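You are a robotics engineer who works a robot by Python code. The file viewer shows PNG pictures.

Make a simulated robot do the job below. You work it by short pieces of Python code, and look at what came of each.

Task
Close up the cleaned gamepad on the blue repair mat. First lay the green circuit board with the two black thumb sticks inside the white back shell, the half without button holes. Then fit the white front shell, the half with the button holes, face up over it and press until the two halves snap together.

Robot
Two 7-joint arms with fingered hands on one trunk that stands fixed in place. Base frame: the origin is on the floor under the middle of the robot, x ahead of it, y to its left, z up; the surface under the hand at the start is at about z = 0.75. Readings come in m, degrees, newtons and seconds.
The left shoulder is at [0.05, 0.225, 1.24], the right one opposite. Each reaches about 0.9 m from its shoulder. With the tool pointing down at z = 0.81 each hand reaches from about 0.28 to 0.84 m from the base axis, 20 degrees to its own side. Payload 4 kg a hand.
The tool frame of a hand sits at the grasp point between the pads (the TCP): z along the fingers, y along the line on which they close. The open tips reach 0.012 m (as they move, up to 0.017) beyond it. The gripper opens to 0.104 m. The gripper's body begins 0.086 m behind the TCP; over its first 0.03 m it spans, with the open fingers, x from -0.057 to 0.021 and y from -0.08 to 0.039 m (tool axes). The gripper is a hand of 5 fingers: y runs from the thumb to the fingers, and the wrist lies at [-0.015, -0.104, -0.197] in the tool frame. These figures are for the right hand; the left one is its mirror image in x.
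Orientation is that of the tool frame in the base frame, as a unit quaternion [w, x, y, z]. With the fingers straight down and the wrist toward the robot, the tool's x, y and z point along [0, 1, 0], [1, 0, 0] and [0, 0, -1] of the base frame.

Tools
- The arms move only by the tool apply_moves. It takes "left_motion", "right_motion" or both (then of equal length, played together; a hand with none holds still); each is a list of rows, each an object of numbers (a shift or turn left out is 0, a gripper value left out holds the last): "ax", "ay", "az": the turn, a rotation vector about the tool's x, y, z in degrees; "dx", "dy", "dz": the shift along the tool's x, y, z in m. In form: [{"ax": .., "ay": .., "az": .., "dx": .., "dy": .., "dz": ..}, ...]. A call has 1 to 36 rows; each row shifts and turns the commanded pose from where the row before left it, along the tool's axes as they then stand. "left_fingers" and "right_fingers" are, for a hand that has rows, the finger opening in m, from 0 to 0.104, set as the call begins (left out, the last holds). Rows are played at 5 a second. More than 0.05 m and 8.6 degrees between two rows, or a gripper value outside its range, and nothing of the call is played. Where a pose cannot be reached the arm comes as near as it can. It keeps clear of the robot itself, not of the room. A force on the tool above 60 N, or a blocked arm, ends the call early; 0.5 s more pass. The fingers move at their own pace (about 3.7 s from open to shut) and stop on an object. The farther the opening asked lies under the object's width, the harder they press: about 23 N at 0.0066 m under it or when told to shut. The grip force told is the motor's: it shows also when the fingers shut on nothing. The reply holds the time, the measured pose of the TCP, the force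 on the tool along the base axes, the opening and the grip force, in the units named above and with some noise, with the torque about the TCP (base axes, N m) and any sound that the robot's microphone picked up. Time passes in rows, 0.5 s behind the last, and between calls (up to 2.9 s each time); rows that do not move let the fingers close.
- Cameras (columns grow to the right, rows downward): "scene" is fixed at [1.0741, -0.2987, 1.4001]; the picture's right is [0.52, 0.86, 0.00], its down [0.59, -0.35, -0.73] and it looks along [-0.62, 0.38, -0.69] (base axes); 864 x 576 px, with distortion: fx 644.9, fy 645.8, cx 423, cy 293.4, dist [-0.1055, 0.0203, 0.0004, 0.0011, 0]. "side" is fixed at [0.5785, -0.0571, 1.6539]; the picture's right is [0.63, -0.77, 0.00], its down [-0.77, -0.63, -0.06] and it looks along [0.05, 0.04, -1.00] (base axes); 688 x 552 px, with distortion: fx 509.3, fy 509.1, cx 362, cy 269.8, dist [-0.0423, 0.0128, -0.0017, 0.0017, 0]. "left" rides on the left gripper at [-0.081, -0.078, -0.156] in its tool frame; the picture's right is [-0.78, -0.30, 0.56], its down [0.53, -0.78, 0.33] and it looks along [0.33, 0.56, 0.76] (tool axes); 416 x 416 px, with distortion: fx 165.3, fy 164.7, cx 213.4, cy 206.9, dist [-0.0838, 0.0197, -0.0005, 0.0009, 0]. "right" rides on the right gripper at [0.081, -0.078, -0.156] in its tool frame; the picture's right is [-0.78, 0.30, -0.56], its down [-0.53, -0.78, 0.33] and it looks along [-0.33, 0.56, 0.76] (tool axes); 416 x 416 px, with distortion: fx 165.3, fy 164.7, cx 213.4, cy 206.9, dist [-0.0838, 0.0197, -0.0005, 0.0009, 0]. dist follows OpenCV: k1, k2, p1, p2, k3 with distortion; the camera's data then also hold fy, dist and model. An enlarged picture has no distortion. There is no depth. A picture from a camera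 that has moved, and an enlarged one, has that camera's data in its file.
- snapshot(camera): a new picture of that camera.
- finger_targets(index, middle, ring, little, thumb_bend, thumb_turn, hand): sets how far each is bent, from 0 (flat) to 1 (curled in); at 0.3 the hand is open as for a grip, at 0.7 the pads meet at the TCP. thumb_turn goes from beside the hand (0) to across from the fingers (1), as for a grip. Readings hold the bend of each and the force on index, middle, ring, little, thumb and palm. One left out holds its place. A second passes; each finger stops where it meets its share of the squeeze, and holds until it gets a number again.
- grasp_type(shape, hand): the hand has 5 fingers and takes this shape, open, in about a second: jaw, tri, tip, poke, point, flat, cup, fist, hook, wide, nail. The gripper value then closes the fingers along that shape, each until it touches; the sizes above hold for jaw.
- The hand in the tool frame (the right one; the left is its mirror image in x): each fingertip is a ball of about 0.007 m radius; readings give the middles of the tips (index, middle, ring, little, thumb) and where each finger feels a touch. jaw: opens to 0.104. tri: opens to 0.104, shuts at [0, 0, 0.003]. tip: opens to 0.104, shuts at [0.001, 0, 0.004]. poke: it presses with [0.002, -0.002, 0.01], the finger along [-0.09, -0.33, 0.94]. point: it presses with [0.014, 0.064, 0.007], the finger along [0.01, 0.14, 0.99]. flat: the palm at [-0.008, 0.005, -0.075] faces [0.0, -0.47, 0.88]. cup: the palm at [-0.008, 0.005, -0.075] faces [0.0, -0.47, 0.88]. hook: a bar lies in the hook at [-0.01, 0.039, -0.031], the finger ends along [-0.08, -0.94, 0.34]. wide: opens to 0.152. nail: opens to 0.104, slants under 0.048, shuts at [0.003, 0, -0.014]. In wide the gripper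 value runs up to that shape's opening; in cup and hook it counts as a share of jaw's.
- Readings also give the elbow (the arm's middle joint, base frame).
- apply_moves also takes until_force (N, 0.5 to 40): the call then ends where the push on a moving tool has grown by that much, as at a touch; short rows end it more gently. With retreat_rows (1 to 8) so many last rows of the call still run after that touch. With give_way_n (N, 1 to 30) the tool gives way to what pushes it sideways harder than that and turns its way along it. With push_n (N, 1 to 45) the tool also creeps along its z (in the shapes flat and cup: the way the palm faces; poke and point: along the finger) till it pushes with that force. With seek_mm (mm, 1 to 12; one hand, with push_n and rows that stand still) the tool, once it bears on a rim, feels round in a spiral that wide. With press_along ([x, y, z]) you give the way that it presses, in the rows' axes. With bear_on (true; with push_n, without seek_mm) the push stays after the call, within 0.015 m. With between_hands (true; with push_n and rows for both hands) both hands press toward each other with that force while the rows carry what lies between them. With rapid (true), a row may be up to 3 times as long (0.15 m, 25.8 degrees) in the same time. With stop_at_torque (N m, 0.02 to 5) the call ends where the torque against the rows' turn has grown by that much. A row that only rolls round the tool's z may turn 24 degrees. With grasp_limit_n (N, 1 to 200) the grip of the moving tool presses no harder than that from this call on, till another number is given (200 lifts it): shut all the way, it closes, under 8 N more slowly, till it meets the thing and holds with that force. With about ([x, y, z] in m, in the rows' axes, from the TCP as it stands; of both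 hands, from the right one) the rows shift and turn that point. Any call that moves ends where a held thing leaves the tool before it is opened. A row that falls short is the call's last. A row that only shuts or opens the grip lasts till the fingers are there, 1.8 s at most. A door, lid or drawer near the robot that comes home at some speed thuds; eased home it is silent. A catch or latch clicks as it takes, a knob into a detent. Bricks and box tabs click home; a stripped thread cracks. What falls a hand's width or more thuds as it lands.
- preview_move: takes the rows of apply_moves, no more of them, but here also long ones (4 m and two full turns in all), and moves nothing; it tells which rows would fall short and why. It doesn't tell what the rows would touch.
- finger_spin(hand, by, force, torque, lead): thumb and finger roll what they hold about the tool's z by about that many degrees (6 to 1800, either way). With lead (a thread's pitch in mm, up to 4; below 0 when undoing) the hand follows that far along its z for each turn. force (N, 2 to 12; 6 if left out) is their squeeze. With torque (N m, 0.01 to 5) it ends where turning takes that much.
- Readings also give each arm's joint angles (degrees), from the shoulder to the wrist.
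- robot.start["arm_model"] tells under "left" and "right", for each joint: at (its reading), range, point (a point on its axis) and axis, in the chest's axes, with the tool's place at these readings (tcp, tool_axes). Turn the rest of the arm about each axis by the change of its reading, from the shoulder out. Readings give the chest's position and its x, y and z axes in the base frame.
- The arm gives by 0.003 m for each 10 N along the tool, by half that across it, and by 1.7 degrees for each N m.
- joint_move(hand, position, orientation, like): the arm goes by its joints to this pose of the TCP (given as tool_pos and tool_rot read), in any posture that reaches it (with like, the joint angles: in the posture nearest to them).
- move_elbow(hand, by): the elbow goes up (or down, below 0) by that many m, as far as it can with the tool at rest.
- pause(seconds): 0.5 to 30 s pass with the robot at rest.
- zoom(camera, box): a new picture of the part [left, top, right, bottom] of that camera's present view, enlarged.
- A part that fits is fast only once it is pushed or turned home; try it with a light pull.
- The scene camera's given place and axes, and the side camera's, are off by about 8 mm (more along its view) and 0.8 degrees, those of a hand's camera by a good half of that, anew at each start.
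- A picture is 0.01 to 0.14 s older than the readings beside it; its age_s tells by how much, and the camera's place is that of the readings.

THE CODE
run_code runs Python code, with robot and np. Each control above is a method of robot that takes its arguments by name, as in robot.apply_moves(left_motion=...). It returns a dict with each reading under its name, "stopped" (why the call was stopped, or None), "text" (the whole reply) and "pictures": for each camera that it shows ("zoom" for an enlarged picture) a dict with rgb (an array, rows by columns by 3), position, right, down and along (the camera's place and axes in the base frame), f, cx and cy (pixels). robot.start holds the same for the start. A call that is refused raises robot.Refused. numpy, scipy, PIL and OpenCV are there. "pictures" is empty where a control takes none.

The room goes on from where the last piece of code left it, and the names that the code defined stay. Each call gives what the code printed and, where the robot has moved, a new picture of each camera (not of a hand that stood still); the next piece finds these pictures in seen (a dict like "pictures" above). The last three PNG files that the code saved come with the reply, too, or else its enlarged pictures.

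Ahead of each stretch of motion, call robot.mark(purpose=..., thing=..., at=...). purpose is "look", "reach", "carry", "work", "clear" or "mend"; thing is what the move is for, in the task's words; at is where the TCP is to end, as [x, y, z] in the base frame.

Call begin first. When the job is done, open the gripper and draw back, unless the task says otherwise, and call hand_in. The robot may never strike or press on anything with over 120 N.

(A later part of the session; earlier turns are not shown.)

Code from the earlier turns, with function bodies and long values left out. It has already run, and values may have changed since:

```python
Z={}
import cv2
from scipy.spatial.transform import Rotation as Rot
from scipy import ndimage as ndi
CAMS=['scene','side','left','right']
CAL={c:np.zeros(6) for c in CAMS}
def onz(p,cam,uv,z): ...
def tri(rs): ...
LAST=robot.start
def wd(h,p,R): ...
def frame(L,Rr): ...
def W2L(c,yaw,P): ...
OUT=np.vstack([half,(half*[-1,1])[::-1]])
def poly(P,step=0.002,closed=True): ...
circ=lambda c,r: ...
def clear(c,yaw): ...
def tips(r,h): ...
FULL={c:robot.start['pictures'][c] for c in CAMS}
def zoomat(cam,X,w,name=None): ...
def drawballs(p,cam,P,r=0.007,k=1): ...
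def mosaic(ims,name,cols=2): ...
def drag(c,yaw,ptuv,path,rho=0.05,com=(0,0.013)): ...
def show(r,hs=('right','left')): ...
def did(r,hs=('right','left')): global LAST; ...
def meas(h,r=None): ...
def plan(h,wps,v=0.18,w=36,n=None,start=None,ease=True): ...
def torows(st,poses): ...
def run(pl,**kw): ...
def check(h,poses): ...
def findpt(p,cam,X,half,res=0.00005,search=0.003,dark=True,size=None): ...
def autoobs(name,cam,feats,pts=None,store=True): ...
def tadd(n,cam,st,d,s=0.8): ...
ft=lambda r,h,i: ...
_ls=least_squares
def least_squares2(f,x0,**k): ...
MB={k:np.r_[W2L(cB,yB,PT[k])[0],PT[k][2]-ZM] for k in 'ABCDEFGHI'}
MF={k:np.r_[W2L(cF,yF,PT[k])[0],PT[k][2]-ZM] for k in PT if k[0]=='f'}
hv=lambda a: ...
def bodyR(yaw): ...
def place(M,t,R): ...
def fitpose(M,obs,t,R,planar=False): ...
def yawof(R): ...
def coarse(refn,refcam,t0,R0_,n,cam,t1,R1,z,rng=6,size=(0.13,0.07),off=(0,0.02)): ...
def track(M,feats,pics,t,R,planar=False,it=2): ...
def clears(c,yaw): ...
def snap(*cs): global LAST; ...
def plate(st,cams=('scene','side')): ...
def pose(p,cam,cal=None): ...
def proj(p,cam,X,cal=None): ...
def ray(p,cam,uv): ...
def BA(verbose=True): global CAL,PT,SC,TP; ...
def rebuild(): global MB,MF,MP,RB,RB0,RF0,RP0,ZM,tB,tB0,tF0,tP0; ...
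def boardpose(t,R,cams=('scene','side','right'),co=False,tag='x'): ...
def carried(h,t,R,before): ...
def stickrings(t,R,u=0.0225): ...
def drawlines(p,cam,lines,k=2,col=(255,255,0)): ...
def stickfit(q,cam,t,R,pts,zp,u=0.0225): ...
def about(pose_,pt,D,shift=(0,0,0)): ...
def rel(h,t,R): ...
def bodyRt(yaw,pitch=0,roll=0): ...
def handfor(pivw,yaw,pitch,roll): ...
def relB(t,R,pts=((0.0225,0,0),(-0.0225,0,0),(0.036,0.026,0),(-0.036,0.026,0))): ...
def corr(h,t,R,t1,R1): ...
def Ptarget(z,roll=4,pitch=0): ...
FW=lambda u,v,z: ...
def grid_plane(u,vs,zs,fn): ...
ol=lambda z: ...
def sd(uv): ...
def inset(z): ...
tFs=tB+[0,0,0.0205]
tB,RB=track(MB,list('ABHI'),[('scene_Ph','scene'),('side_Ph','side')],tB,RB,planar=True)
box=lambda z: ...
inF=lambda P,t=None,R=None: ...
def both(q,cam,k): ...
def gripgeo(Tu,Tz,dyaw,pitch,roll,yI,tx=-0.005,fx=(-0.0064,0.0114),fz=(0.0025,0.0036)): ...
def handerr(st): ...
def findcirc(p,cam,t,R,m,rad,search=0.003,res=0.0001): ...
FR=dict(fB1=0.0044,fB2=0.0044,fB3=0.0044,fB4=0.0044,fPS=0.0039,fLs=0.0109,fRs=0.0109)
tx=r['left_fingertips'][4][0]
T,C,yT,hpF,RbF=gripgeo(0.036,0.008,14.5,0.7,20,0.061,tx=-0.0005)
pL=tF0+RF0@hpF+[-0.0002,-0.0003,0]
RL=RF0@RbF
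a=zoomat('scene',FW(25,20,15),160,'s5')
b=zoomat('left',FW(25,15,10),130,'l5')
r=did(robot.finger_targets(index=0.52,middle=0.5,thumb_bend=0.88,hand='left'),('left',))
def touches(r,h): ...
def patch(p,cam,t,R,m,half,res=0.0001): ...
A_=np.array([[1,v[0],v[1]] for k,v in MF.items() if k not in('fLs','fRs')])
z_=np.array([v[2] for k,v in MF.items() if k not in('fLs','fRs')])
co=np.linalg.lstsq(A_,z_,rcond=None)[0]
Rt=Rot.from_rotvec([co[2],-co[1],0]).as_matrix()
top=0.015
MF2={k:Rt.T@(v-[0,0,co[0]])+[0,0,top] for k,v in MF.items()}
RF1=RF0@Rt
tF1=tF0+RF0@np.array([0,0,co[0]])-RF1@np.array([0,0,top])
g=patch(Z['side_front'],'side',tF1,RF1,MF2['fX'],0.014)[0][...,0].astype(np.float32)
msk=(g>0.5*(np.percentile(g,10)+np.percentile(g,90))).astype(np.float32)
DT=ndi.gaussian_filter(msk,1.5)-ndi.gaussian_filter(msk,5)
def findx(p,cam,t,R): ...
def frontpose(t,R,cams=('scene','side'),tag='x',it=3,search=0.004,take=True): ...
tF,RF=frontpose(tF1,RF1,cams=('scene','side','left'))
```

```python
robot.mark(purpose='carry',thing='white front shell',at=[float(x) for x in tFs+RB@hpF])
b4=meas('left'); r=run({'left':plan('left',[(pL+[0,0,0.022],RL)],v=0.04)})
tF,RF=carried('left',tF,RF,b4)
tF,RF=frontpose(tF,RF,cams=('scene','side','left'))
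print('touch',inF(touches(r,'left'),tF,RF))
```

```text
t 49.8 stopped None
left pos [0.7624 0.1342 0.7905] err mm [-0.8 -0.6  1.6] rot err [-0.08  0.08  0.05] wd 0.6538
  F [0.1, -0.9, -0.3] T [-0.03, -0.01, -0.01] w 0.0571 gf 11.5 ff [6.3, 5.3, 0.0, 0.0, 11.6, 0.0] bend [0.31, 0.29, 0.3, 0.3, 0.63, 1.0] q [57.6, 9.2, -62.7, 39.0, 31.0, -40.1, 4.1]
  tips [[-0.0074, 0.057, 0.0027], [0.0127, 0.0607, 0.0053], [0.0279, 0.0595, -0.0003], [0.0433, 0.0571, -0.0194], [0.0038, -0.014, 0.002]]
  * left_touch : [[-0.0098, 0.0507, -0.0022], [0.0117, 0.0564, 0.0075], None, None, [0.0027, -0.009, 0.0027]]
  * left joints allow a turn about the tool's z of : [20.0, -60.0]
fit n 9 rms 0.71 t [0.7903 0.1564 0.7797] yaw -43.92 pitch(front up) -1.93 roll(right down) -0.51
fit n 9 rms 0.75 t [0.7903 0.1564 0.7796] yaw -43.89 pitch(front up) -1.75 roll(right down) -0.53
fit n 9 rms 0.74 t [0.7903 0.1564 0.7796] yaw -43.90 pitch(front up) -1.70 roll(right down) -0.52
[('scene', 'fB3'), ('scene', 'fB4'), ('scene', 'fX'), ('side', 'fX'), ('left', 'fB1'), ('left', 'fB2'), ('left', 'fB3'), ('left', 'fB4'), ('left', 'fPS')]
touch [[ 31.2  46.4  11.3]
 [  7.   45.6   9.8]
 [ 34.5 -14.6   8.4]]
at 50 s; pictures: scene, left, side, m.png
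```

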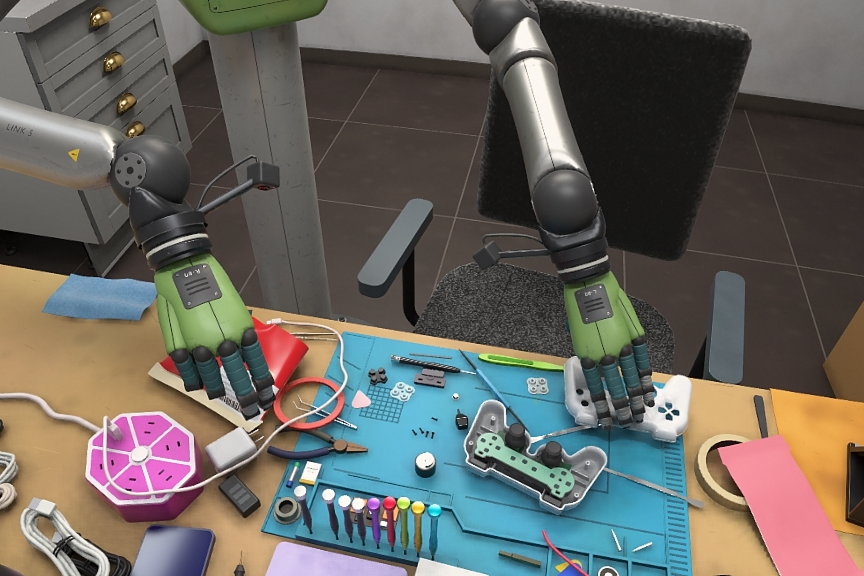

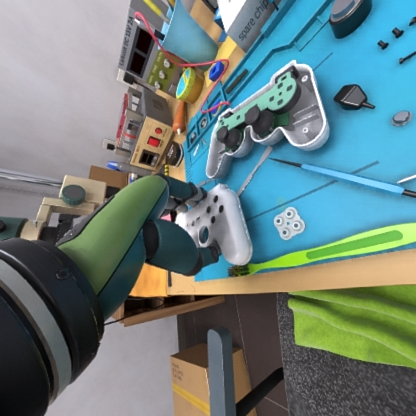

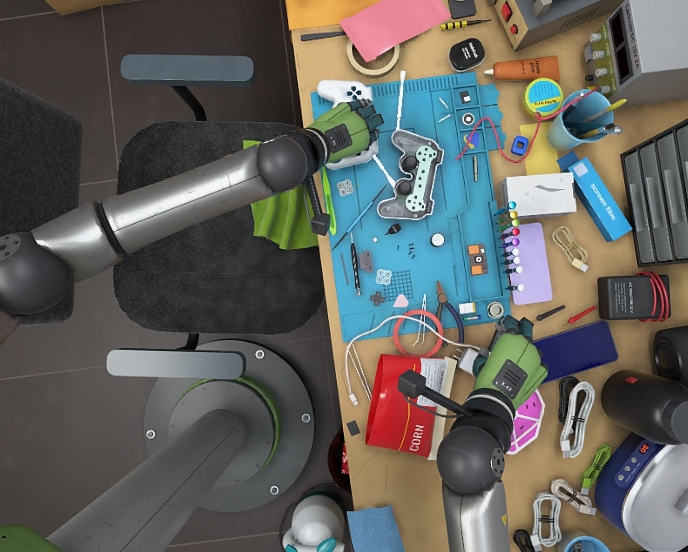

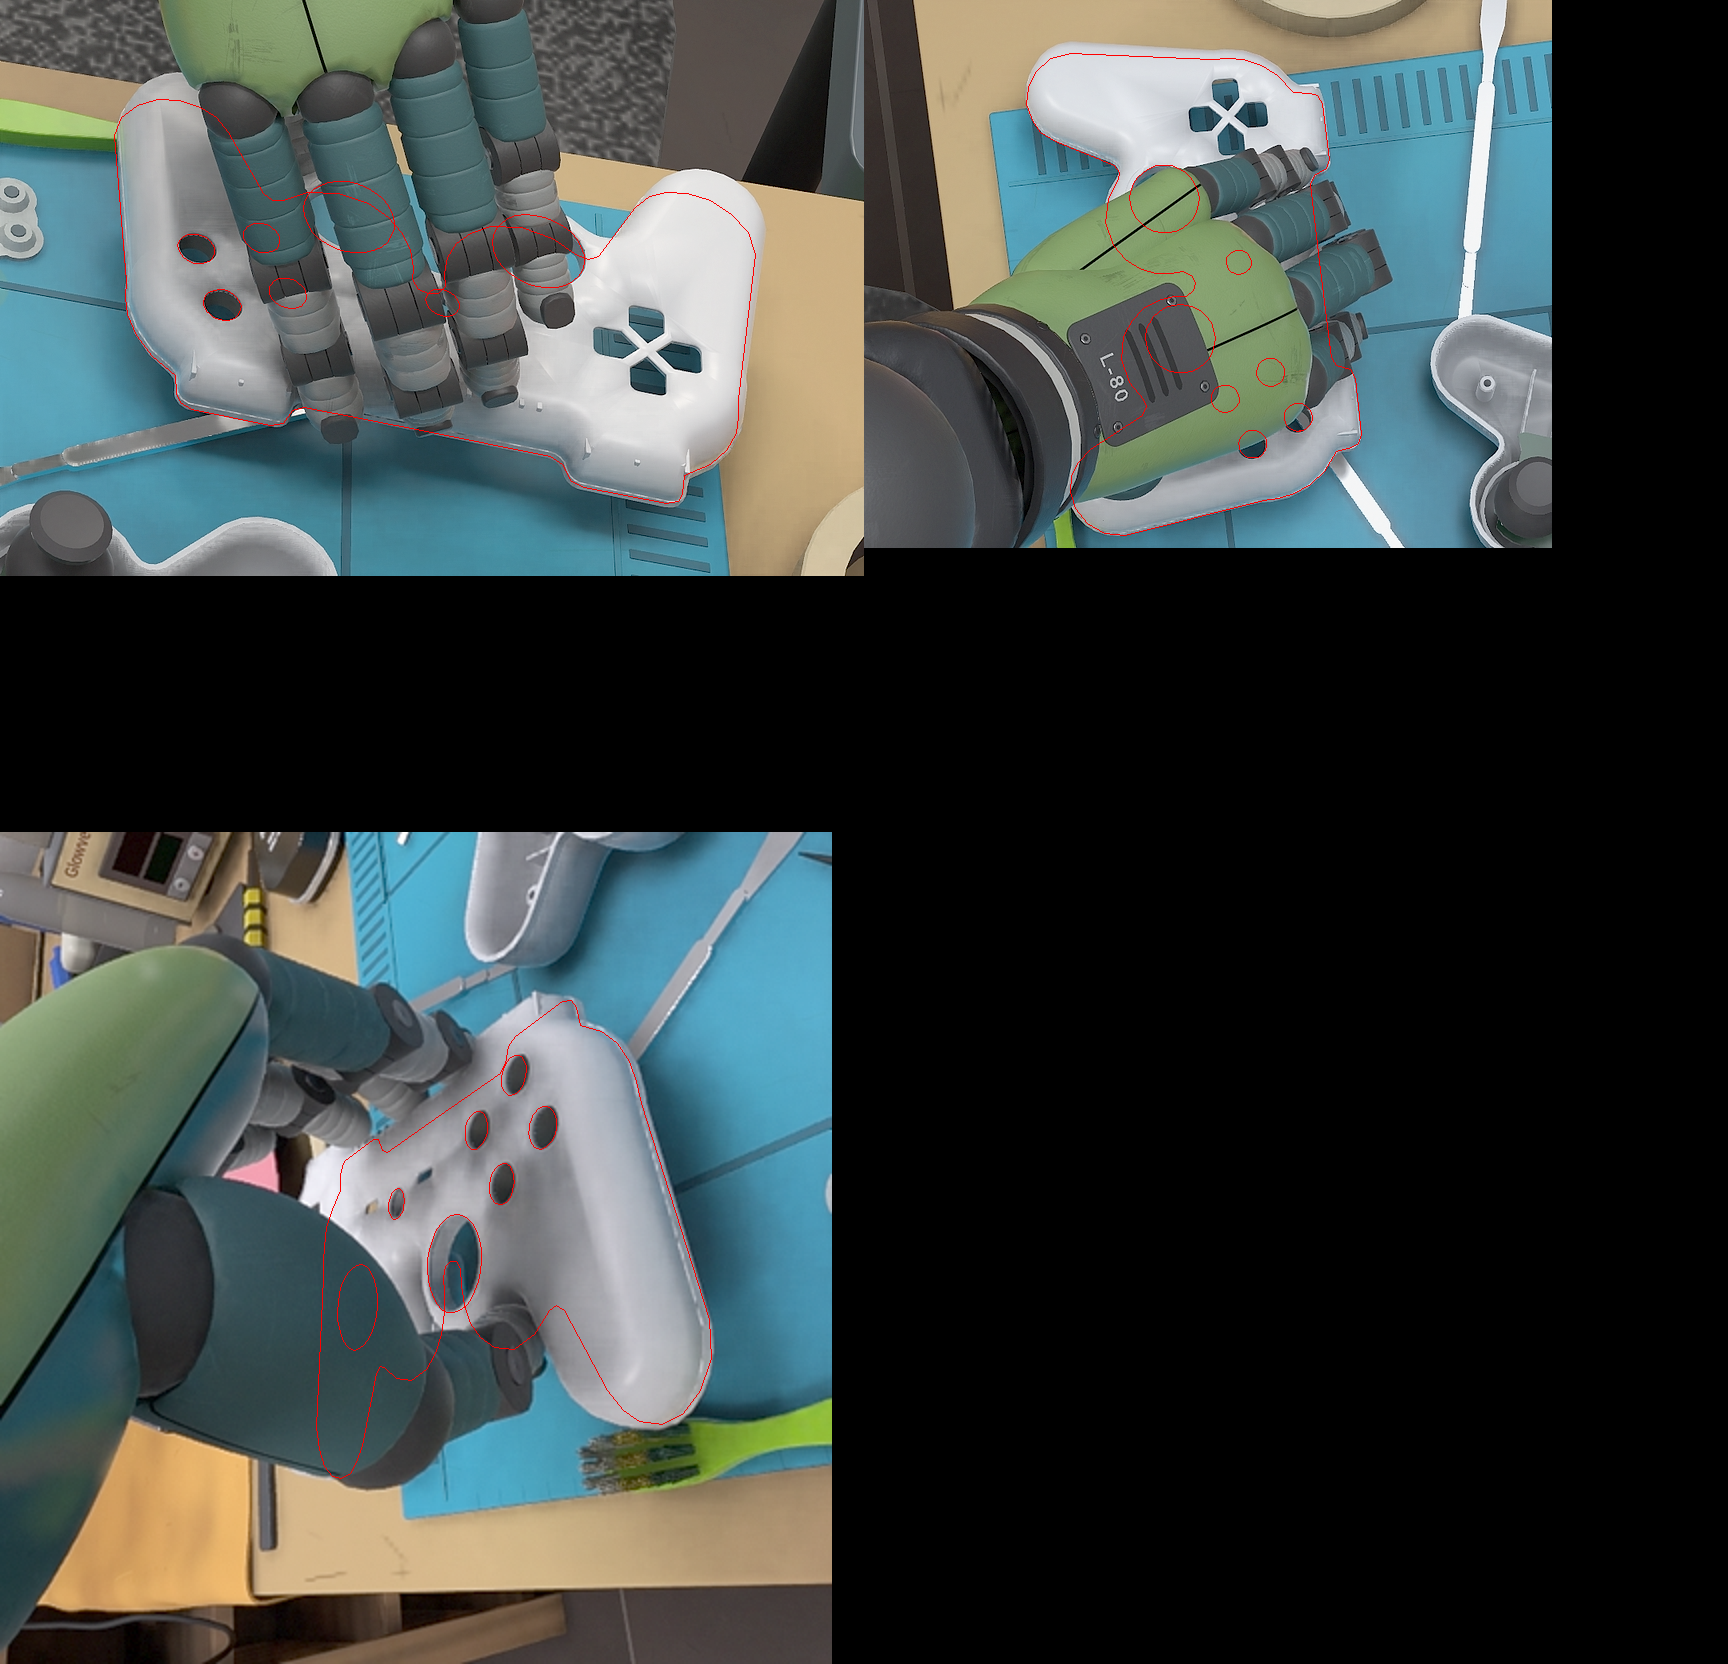

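```python
def Ftarget(z,pitch=0,roll=0,du=0,dv=0,dyaw=0):
    R=bodyRt(yawof(RB)+dyaw,pitch,roll); return tB+RB@np.array([du,dv,z]),R
w1=corr('left',tF,RF,tF+[0,-0.025,0.028],bodyRt(-47))
w2=corr('left',tF,RF,*Ftarget(0.056,du=-0.004,dv=-0.012,dyaw=2))
w3=corr('left',tF,RF,*Ftarget(0.045))
pl=plan('left',[w1,w2,w3],v=0.08,w=20); check('left',pl); print('final wd',wd('left',*corr('left',tF,RF,*Ftarget(0.0205))))
b4=meas('left'); r=run({'left':pl})
tF,RF=carried('left',tF,RF,b4)
tF,RF=frontpose(tF,RF,cams=('scene','side','left','right'))
print('touch',inF(touches(r,'left'),tF,RF))
FPTS=((0.0225,0,0.013),(-0.0225,0,0.013),(0.063,-0.04,0),(-0.063,-0.04,0),(0.045,0.055,0),(-0.045,0.055,0))
relB(tF,RF,FPTS)
```

```text
12 rows, max wd 0.6641 every row is in reach
left fingertips at the last pose, as now bent (base frame): [[0.793, -0.044, 0.807], [0.809, -0.032, 0.812], [0.818, -0.022, 0.822], [0.821, -0.014, 0.845], [0.75, 0.015, 0.808]]
final wd 0.6735459565825163
t 52.5 stopped None
left pos [0.7582 0.0033 0.8095] err mm [0.7 1.1 0.2] rot err [-0.13 -0.15  0.08] wd 0.664
  F [0.6, -0.3, -0.9] T [-0.03, 0.02, -0.03] w 0.0571 gf 11.9 ff [6.4, 5.3, 0.1, 0.1, 11.7, 0.1] bend [0.31, 0.29, 0.3, 0.3, 0.63, 1.0] q [60.5, -1.3, -64.6, 32.8, 42.6, -35.1, -14.8]
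  tips [[-0.0074, 0.057, 0.0027], [0.0127, 0.0607, 0.0053], [0.0279, 0.0595, -0.0003], [0.0433, 0.0571, -0.0194], [0.0038, -0.014, 0.002]]
  * left_touch : [[-0.0102, 0.0498, -0.0023], [0.0113, 0.0563, 0.007], None, None, [0.0031, -0.0084, 0.0031]]
  * left joints allow a turn about the tool's z of : [0.0, -60.0]
fit n 15 rms 1.77 t [0.79   0.0148 0.8011] yaw -62.81 pitch(front up) -0.89 roll(right down) -0.51
fit n 15 rms 1.75 t [0.79   0.0149 0.8012] yaw -62.84 pitch(front up) -0.94 roll(right down) -0.46
fit n 15 rms 1.78 t [0.79   0.0149 0.8012] yaw -62.80 pitch(front up) -1.07 roll(right down) -0.50
[('scene', 'fLs'), ('scene', 'fX'), ('side', 'fX'), ('left', 'fB1'), ('left', 'fB2'), ('left', 'fB3'), ('left', 'fB4'), ('left', 'fPS'), ('left', 'fRs'), ('right', 'fB1'), ('right', 'fB2'), ('right', 'fB3'), ('right', 'fB4'), ('right', 'fPS'), ('right', 'fRs')]
touch [[ 29.1  46.3   9.9]
 [  4.8  45.8   9. ]
 [ 32.2 -13.4   5.5]]
(0.0225, 0, 0.013) -> in shell mm [22.2 -0.8 58.9]
(-0.0225, 0, 0.013) -> in shell mm [-22.8  -0.1  58.5]
(0.063, -0.04, 0) -> in shell mm [ 62.1 -41.8  47. ]
(-0.063, -0.04, 0) -> in shell mm [-63.9 -39.6  45.9]
(0.045, 0.055, 0) -> in shell mm [45.7 53.5 45.1]
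(-0.045, 0.055, 0) -> in shell mm [-44.3  55.   44.3]
at 53 s; pictures: scene, left, side, m.png
```

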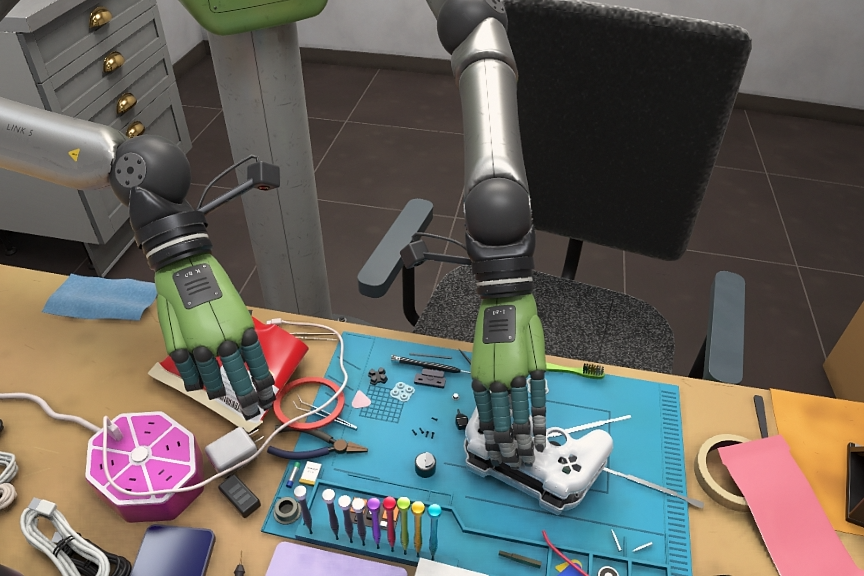

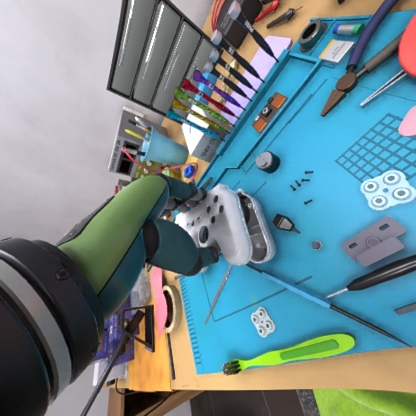

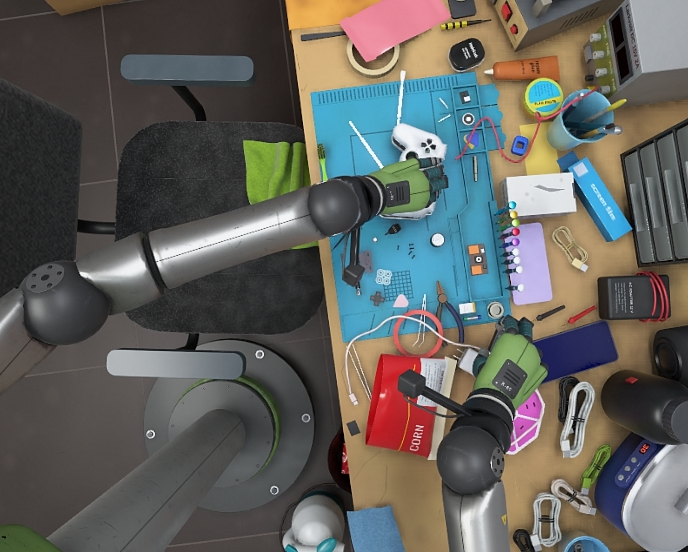

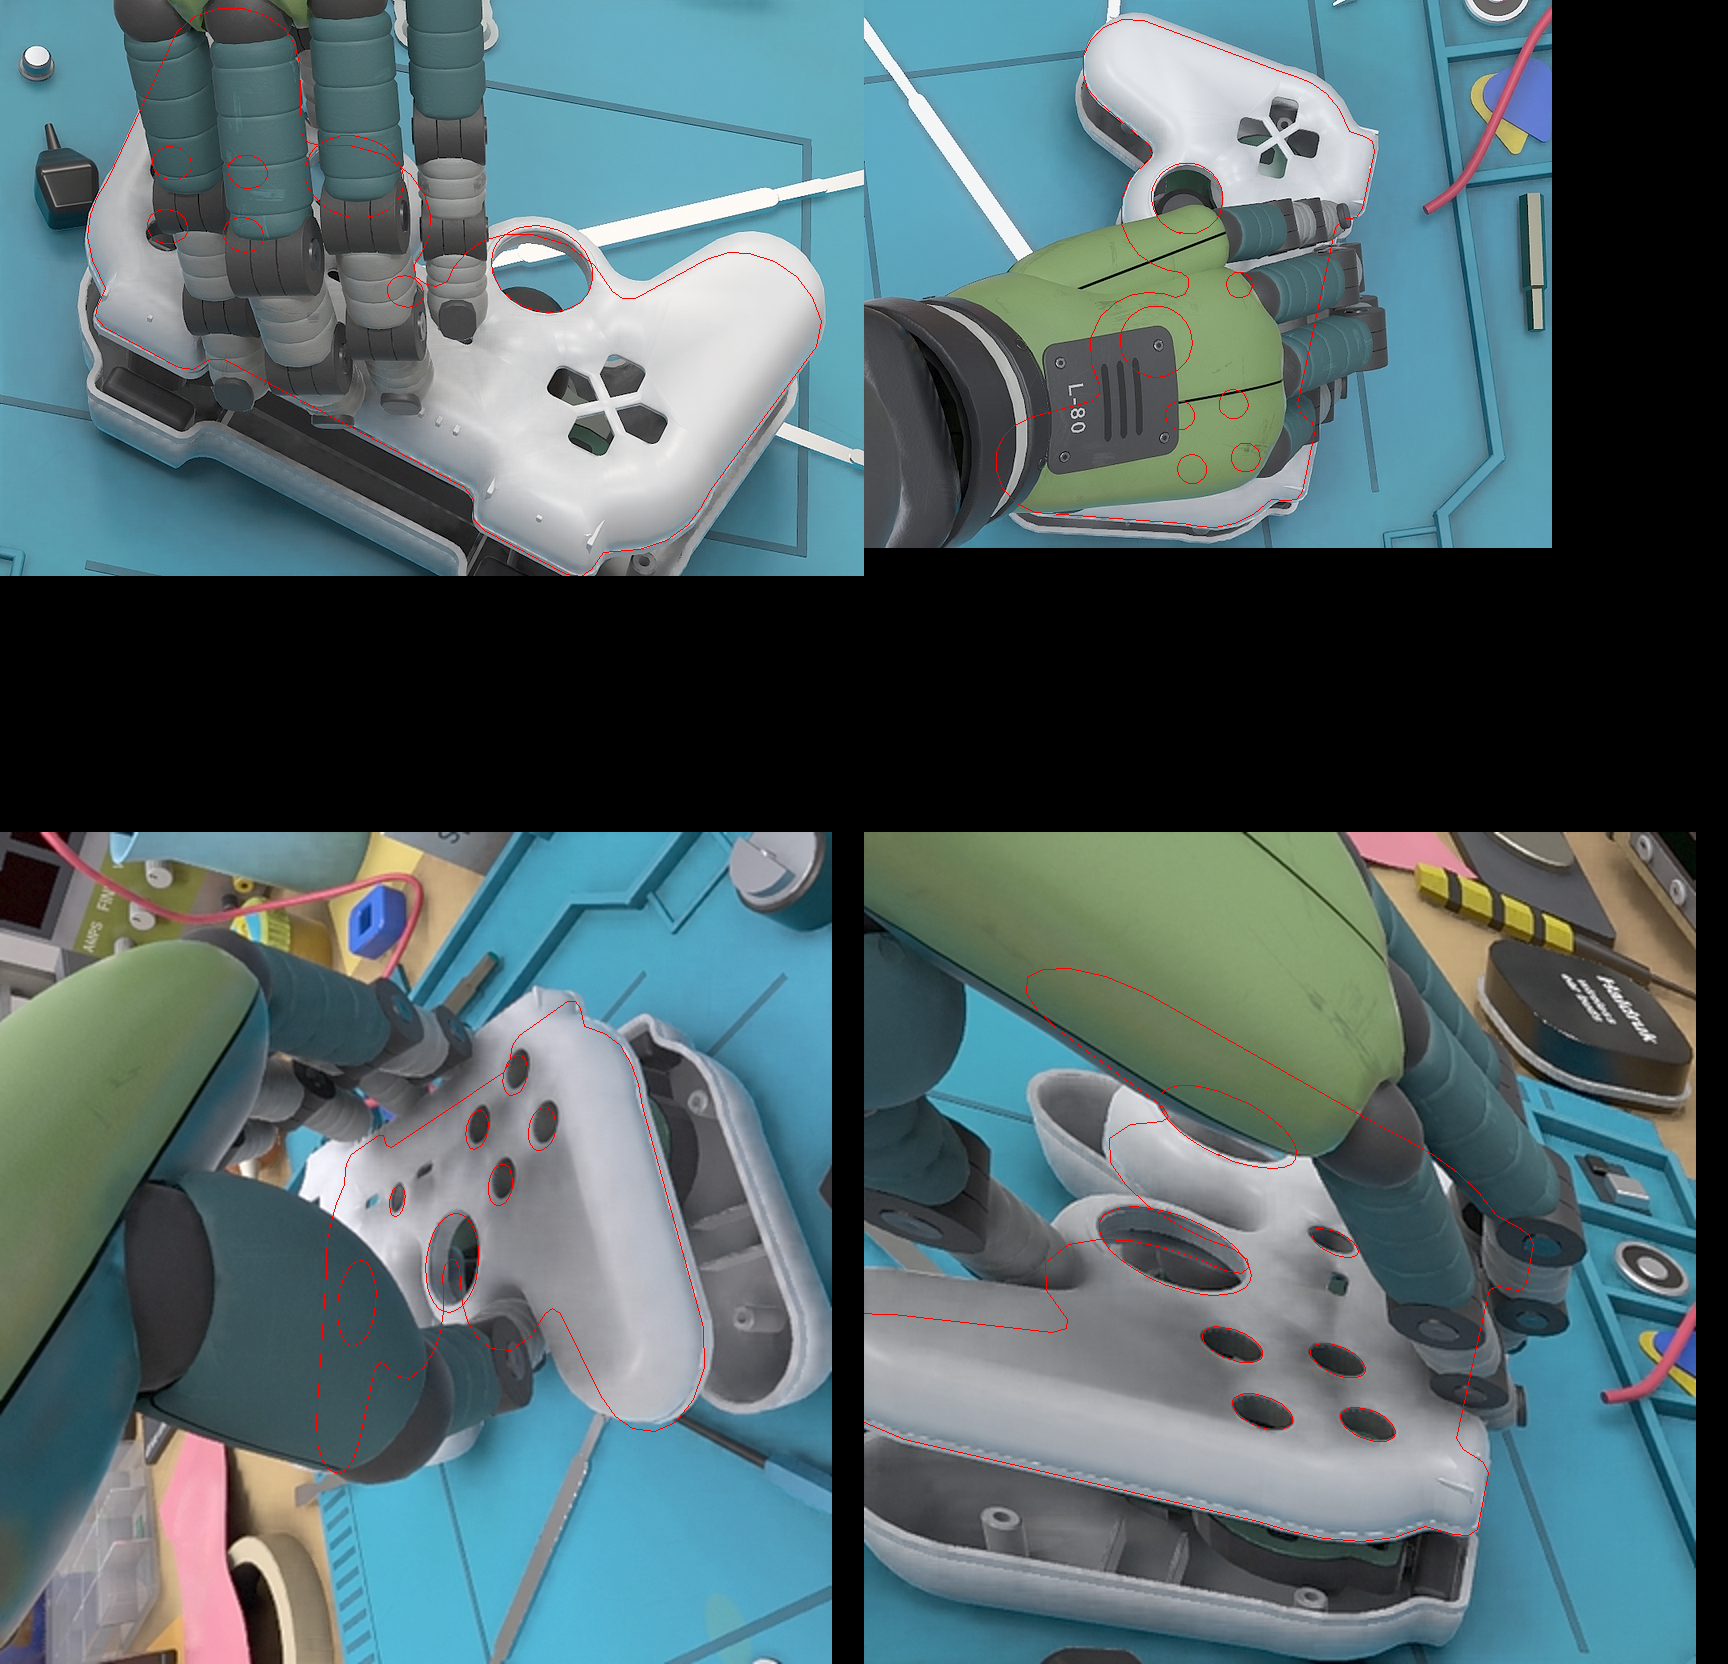

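```python
LM={}
def lm(name,views,size,zg):
    n,c,uv=views[0]; X=tri([ray(Z[n],c,uv) for n,c,uv in views])
    for _ in range(2):
        rs=[]
        for n,c,_u in views:
            uv,_i=findpt(Z[n],c,X,size*1.6,size/50,search=0.0015,size=size)
            if uv is not None: rs.append(ray(Z[n],c,uv))
        if len(rs)<2: print('fail',name); return
        X=tri(rs)
    LM[name]=(X,size)
for i,(a,b) in enumerate(zip([(68,242),(111,250),(60,285),(103,292)],[(548,29),(517,70),(497,5),(466,46)])):
    if i!=2: lm('q%d'%i,[('side_board','side',a),('scene_board','scene',b)],0.0038,0)
zoomat('side',np.array([0.709,0.087,0.758]),115,'lm_si'); zoomat('scene',np.array([0.709,0.087,0.758]),144,'lm_sc')
zq=np.mean([v[0][2] for v in LM.values()])
for i,uv in enumerate([(61,345),(119,344),(67,391),(126,390)]):
    X=onz(Z['sb'],'scene',uv,zq); lm('p%d'%i,[('lm_si','side',proj(Z['lm_si'],'side',X)[0]),('lm_sc','scene',proj(Z['lm_sc'],'scene',X)[0])],0.0038,0)
print(LM)
CAL0={c:CAL[c].copy() for c in CAMS}
def register(cam,extra=()):
    CAL[cam]=CAL0[cam].copy(); obs=[]
    groups=[[k for k in LM if k[0]==g] for g in 'pq']
    for g in groups:
        c=np.mean([LM[k][0] for k in g],0); u=proj(FULL[cam],cam,c)[0]
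        if not(10<u[0]<406 and 10<u[1]<406): continue
        q=zoomat(cam,c,80)
        for k in g:
            uv,_=findpt(q,cam,LM[k][0],0.007,0.00008,search=0.0035,size=0.0038)
            if uv is not None: obs.append((q,LM[k][0],uv,k))
    P=place(MB,tB,RB)
    for k in extra:
        q=zoomat(cam,P[k],70); uv,_=findpt(q,cam,P[k],0.005,0.00006,search=0.002,size=0.0022)
        if uv is not None: obs.append((q,P[k],uv,k))
    def res(x):
        c=dict(CAL); c[cam]=CAL0[cam]+np.r_[x,0,0,0]
        return np.concatenate([(proj(q,cam,X,c)[0]-uv)/0.7 for q,X,uv,_ in obs]+[x/([0.0012]*3+[0.006]*3)])
    s=_ls(res,np.zeros(6),x_scale=0.001); print(cam,[o[3] for o in obs],'before',(res(np.zeros(6))[:-6]*.7).round(1),'after',np.abs(s.fun[:-6]*.7).max().round(2),s.x[:3]*1e3,np.degrees(s.x[3:]))
    CAL[cam]=CAL0[cam]+np.r_[s.x,0,0,0]
register('left','IH'); register('right','IH')
tF,RF=frontpose(tF,RF,cams=('scene','side','left','right'),take=False); relB(tF,RF,FPTS)
```

```text
fail p0
fail p1
fail p2
fail p3
{'q0': (array([ 0.6325, -0.0577,  0.7593]), 0.0038), 'q1': (array([ 0.6387, -0.0688,  0.7593]), 0.0038), 'q3': (array([ 0.6276, -0.075 ,  0.7593]), 0.0038)}
numpy/_core/fromnumeric.py:3860: RuntimeWarning: Mean of empty slice.
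  return _methods._mean(a, axis=axis, dtype=dtype,
numpy/_core/_methods.py:144: RuntimeWarning: invalid value encountered in scalar divide
  ret = ret.dtype.type(ret / rcount)
left ['q0', 'q1', 'q3', 'I', 'H'] before [-5.   4.  -4.8  4.1 -5.6  4.7 -2.1  1.  -1.3  2.6] after 0.52 [-0.0649  0.3466  0.6306] [-0.002  -0.0197  0.1131]
right ['q0', 'q1', 'q3', 'I'] before [4.7 3.4 4.5 3.2 4.6 3.3 5.3 3.6] after 0.2 [ 0.6763  0.6018 -0.3127] [-0.0604  0.1183 -0.0214]
fit n 15 rms 0.58 t [0.7901 0.0146 0.8013] yaw -62.24 pitch(front up) -1.86 roll(right down) -0.08
fit n 14 rms 0.49 t [0.7902 0.0146 0.8013] yaw -62.25 pitch(front up) -1.79 roll(right down) -0.01
fit n 14 rms 0.51 t [0.7901 0.0146 0.8013] yaw -62.20 pitch(front up) -1.74 roll(right down) -0.04
[('scene', 'fLs'), ('scene', 'fX'), ('side', 'fX'), ('left', 'fB1'), ('left', 'fB2'), ('left', 'fB3'), ('left', 'fB4'), ('left', 'fPS'), ('left', 'fRs'), ('right', 'fB1'), ('right', 'fB2'), ('right', 'fB3'), ('right', 'fB4'), ('right', 'fPS')]
(0.0225, 0, 0.013) -> in shell mm [22.3 -0.1 58.8]
(-0.0225, 0, 0.013) -> in shell mm [-22.7   0.2  58.8]
(0.063, -0.04, 0) -> in shell mm [ 62.5 -40.7  47.1]
(-0.063, -0.04, 0) -> in shell mm [-63.5 -39.9  47. ]
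(0.045, 0.055, 0) -> in shell mm [45.2 54.3 44.2]
(-0.045, 0.055, 0) -> in shell mm [-44.8  54.9  44.1]
at 53 s; pictures: m.png
```

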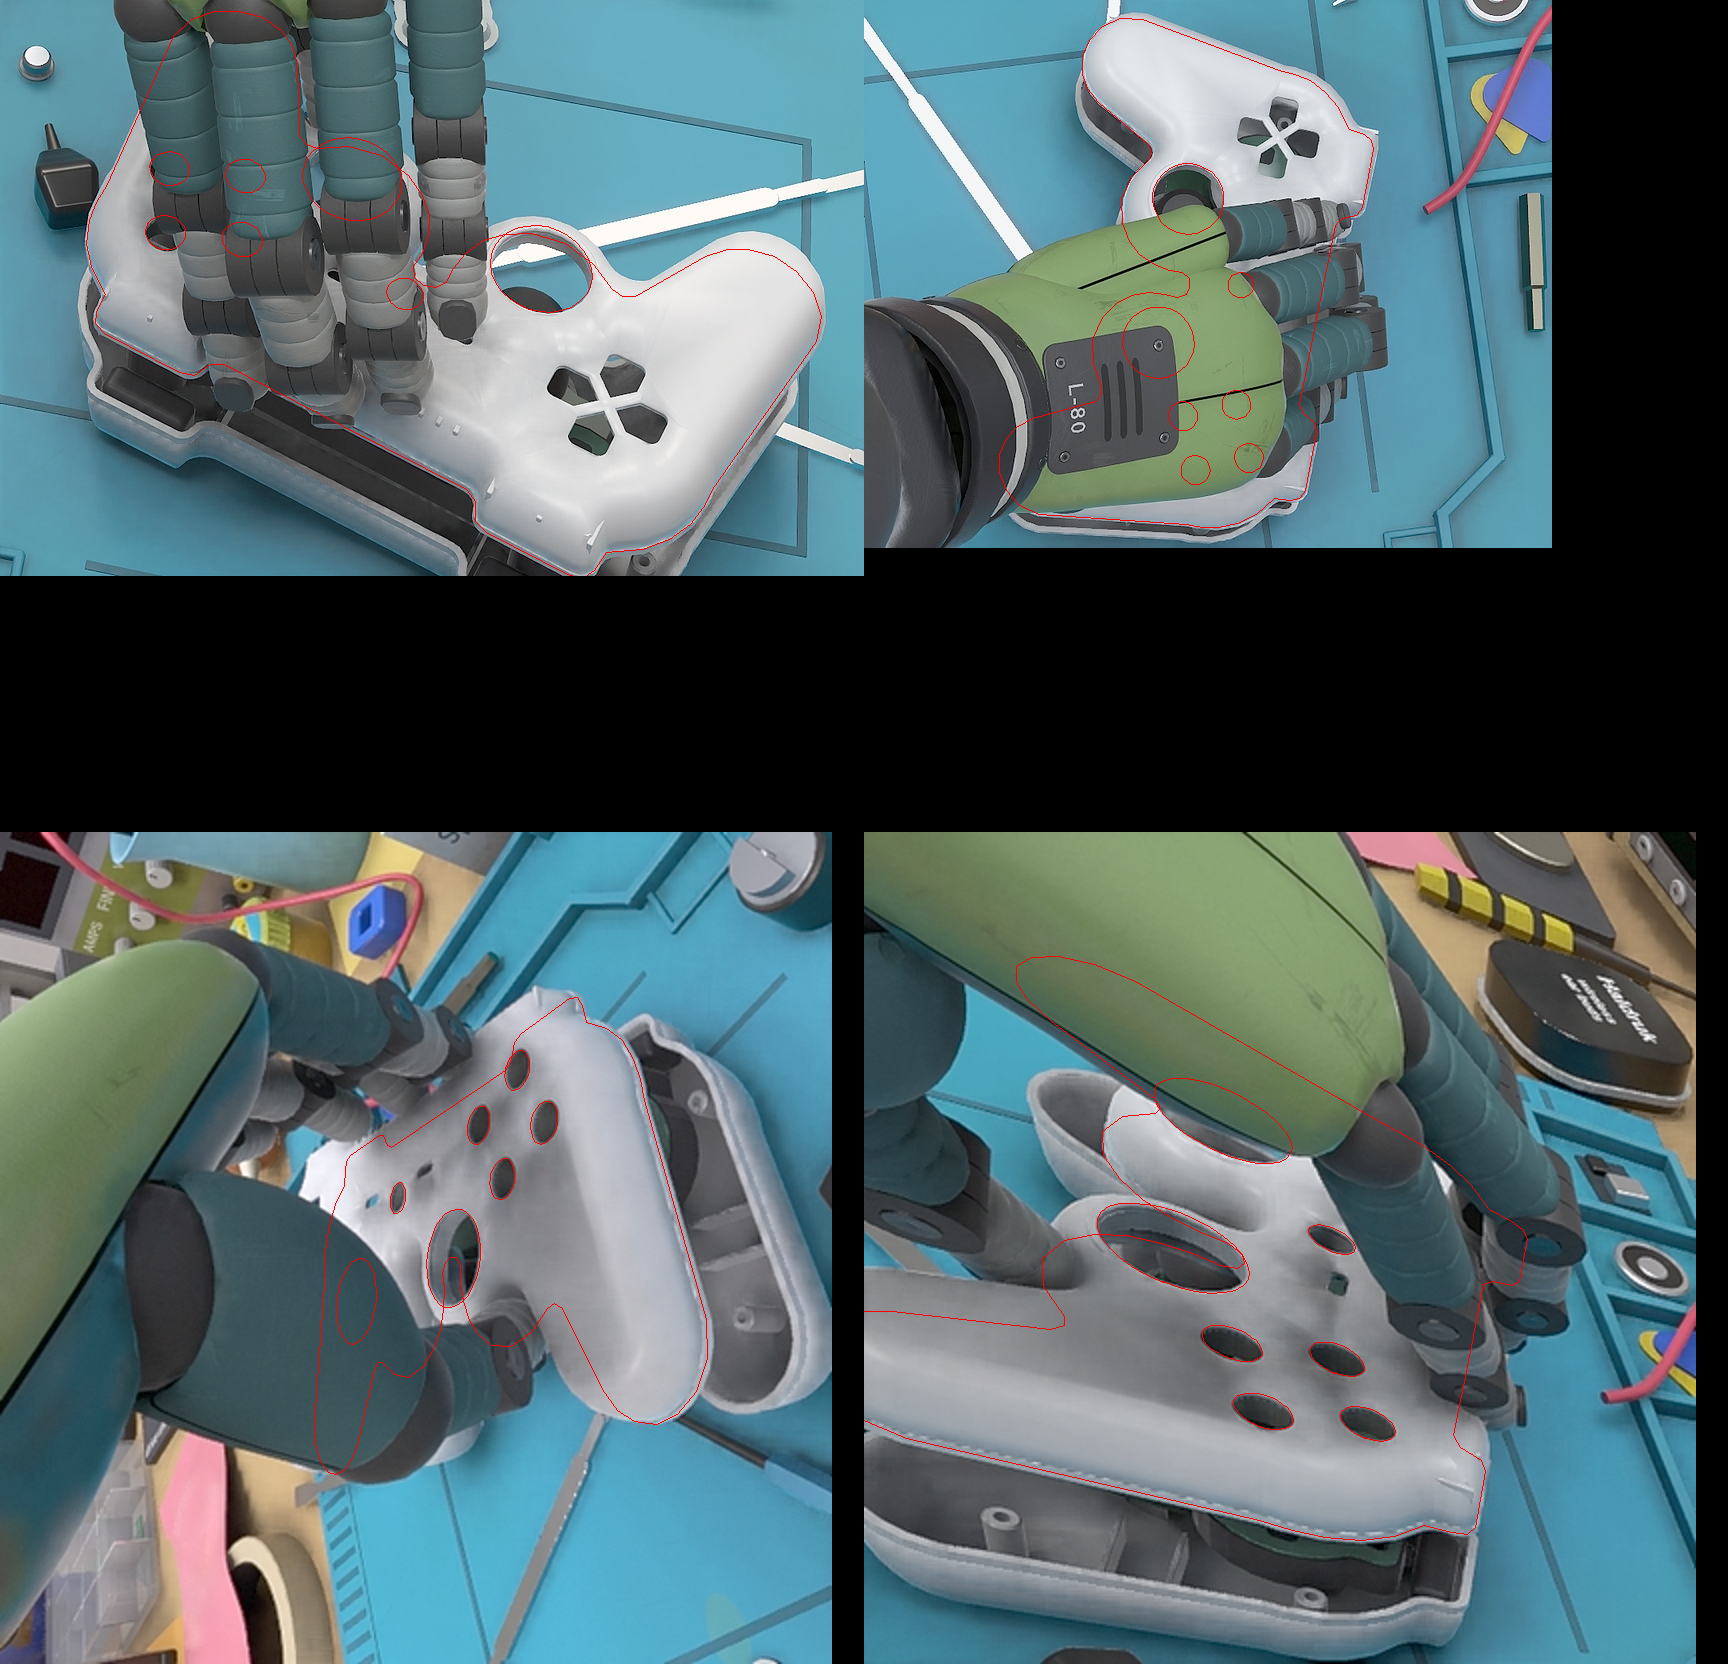

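```python
def stepF(z,v=0.015,kw={},**k):
    global tF,RF
    pl=plan('left',[corr('left',tF,RF,*Ftarget(z,**k))],v=v,w=8)
    b4=meas('left'); r=run({'left':pl},**kw)
    tF,RF=carried('left',tF,RF,b4); snap(); register('left','IH')
    tF,RF=frontpose(tF,RF,cams=('scene','side','left','right'),it=2); relB(tF,RF,FPTS); return r
r=stepF(0.0325)
```

```text
t 54.2 stopped None
left pos [0.7577 0.0025 0.7954] err mm [ 0.3  0.7 -0.5] rot err [ 0.24 -0.15 -0.29] wd 0.6668
  F [-0.5, -0.3, -0.2] T [0.01, 0.02, 0.03] w 0.0571 gf 11.1 ff [6.4, 5.2, 0.1, 0.1, 11.5, 0.0] bend [0.31, 0.29, 0.3, 0.3, 0.63, 1.0] q [59.4, -2.0, -64.1, 30.6, 43.0, -31.7, -16.0]
  tips [[-0.0074, 0.057, 0.0027], [0.0127, 0.0607, 0.0053], [0.0279, 0.0595, -0.0003], [0.0433, 0.0571, -0.0194], [0.0038, -0.014, 0.002]]
  * left_touch : [[-0.0103, 0.0496, -0.0015], [0.0112, 0.0557, 0.0067], None, None, [0.003, -0.0093, 0.0033]]
  * left joints allow a turn about the tool's z of : [0.0, 0.0]
left ['q0', 'q1', 'q3'] before [-2.3  4.7 -2.1  4.8 -2.9  5.6] after 0.11 [0.1445 0.3942 0.3204] [-0.084  -0.038   0.0633]
fit n 14 rms 0.56 t [0.79   0.014  0.7875] yaw -62.13 pitch(front up) -0.56 roll(right down) 0.17
fit n 12 rms 0.58 t [0.79   0.014  0.7876] yaw -62.12 pitch(front up) -0.92 roll(right down) 0.16
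[('scene', 'fX'), ('side', 'fX'), ('left', 'fB1'), ('left', 'fB2'), ('left', 'fB3'), ('left', 'fB4'), ('left', 'fPS'), ('left', 'fRs'), ('right', 'fB1'), ('right', 'fB2'), ('right', 'fB3'), ('right', 'fB4')]
(0.0225, 0, 0.013) -> in shell mm [22.8  0.2 45.1]
(-0.0225, 0, 0.013) -> in shell mm [-22.2   0.4  45.2]
(0.063, -0.04, 0) -> in shell mm [ 63.  -40.2  32.6]
(-0.063, -0.04, 0) -> in shell mm [-63.  -39.6  32.9]
(0.045, 0.055, 0) -> in shell mm [45.5 54.8 31.1]
(-0.045, 0.055, 0) -> in shell mm [-44.5  55.3  31.4]
at 54 s; pictures: scene, left, side, m.png
```

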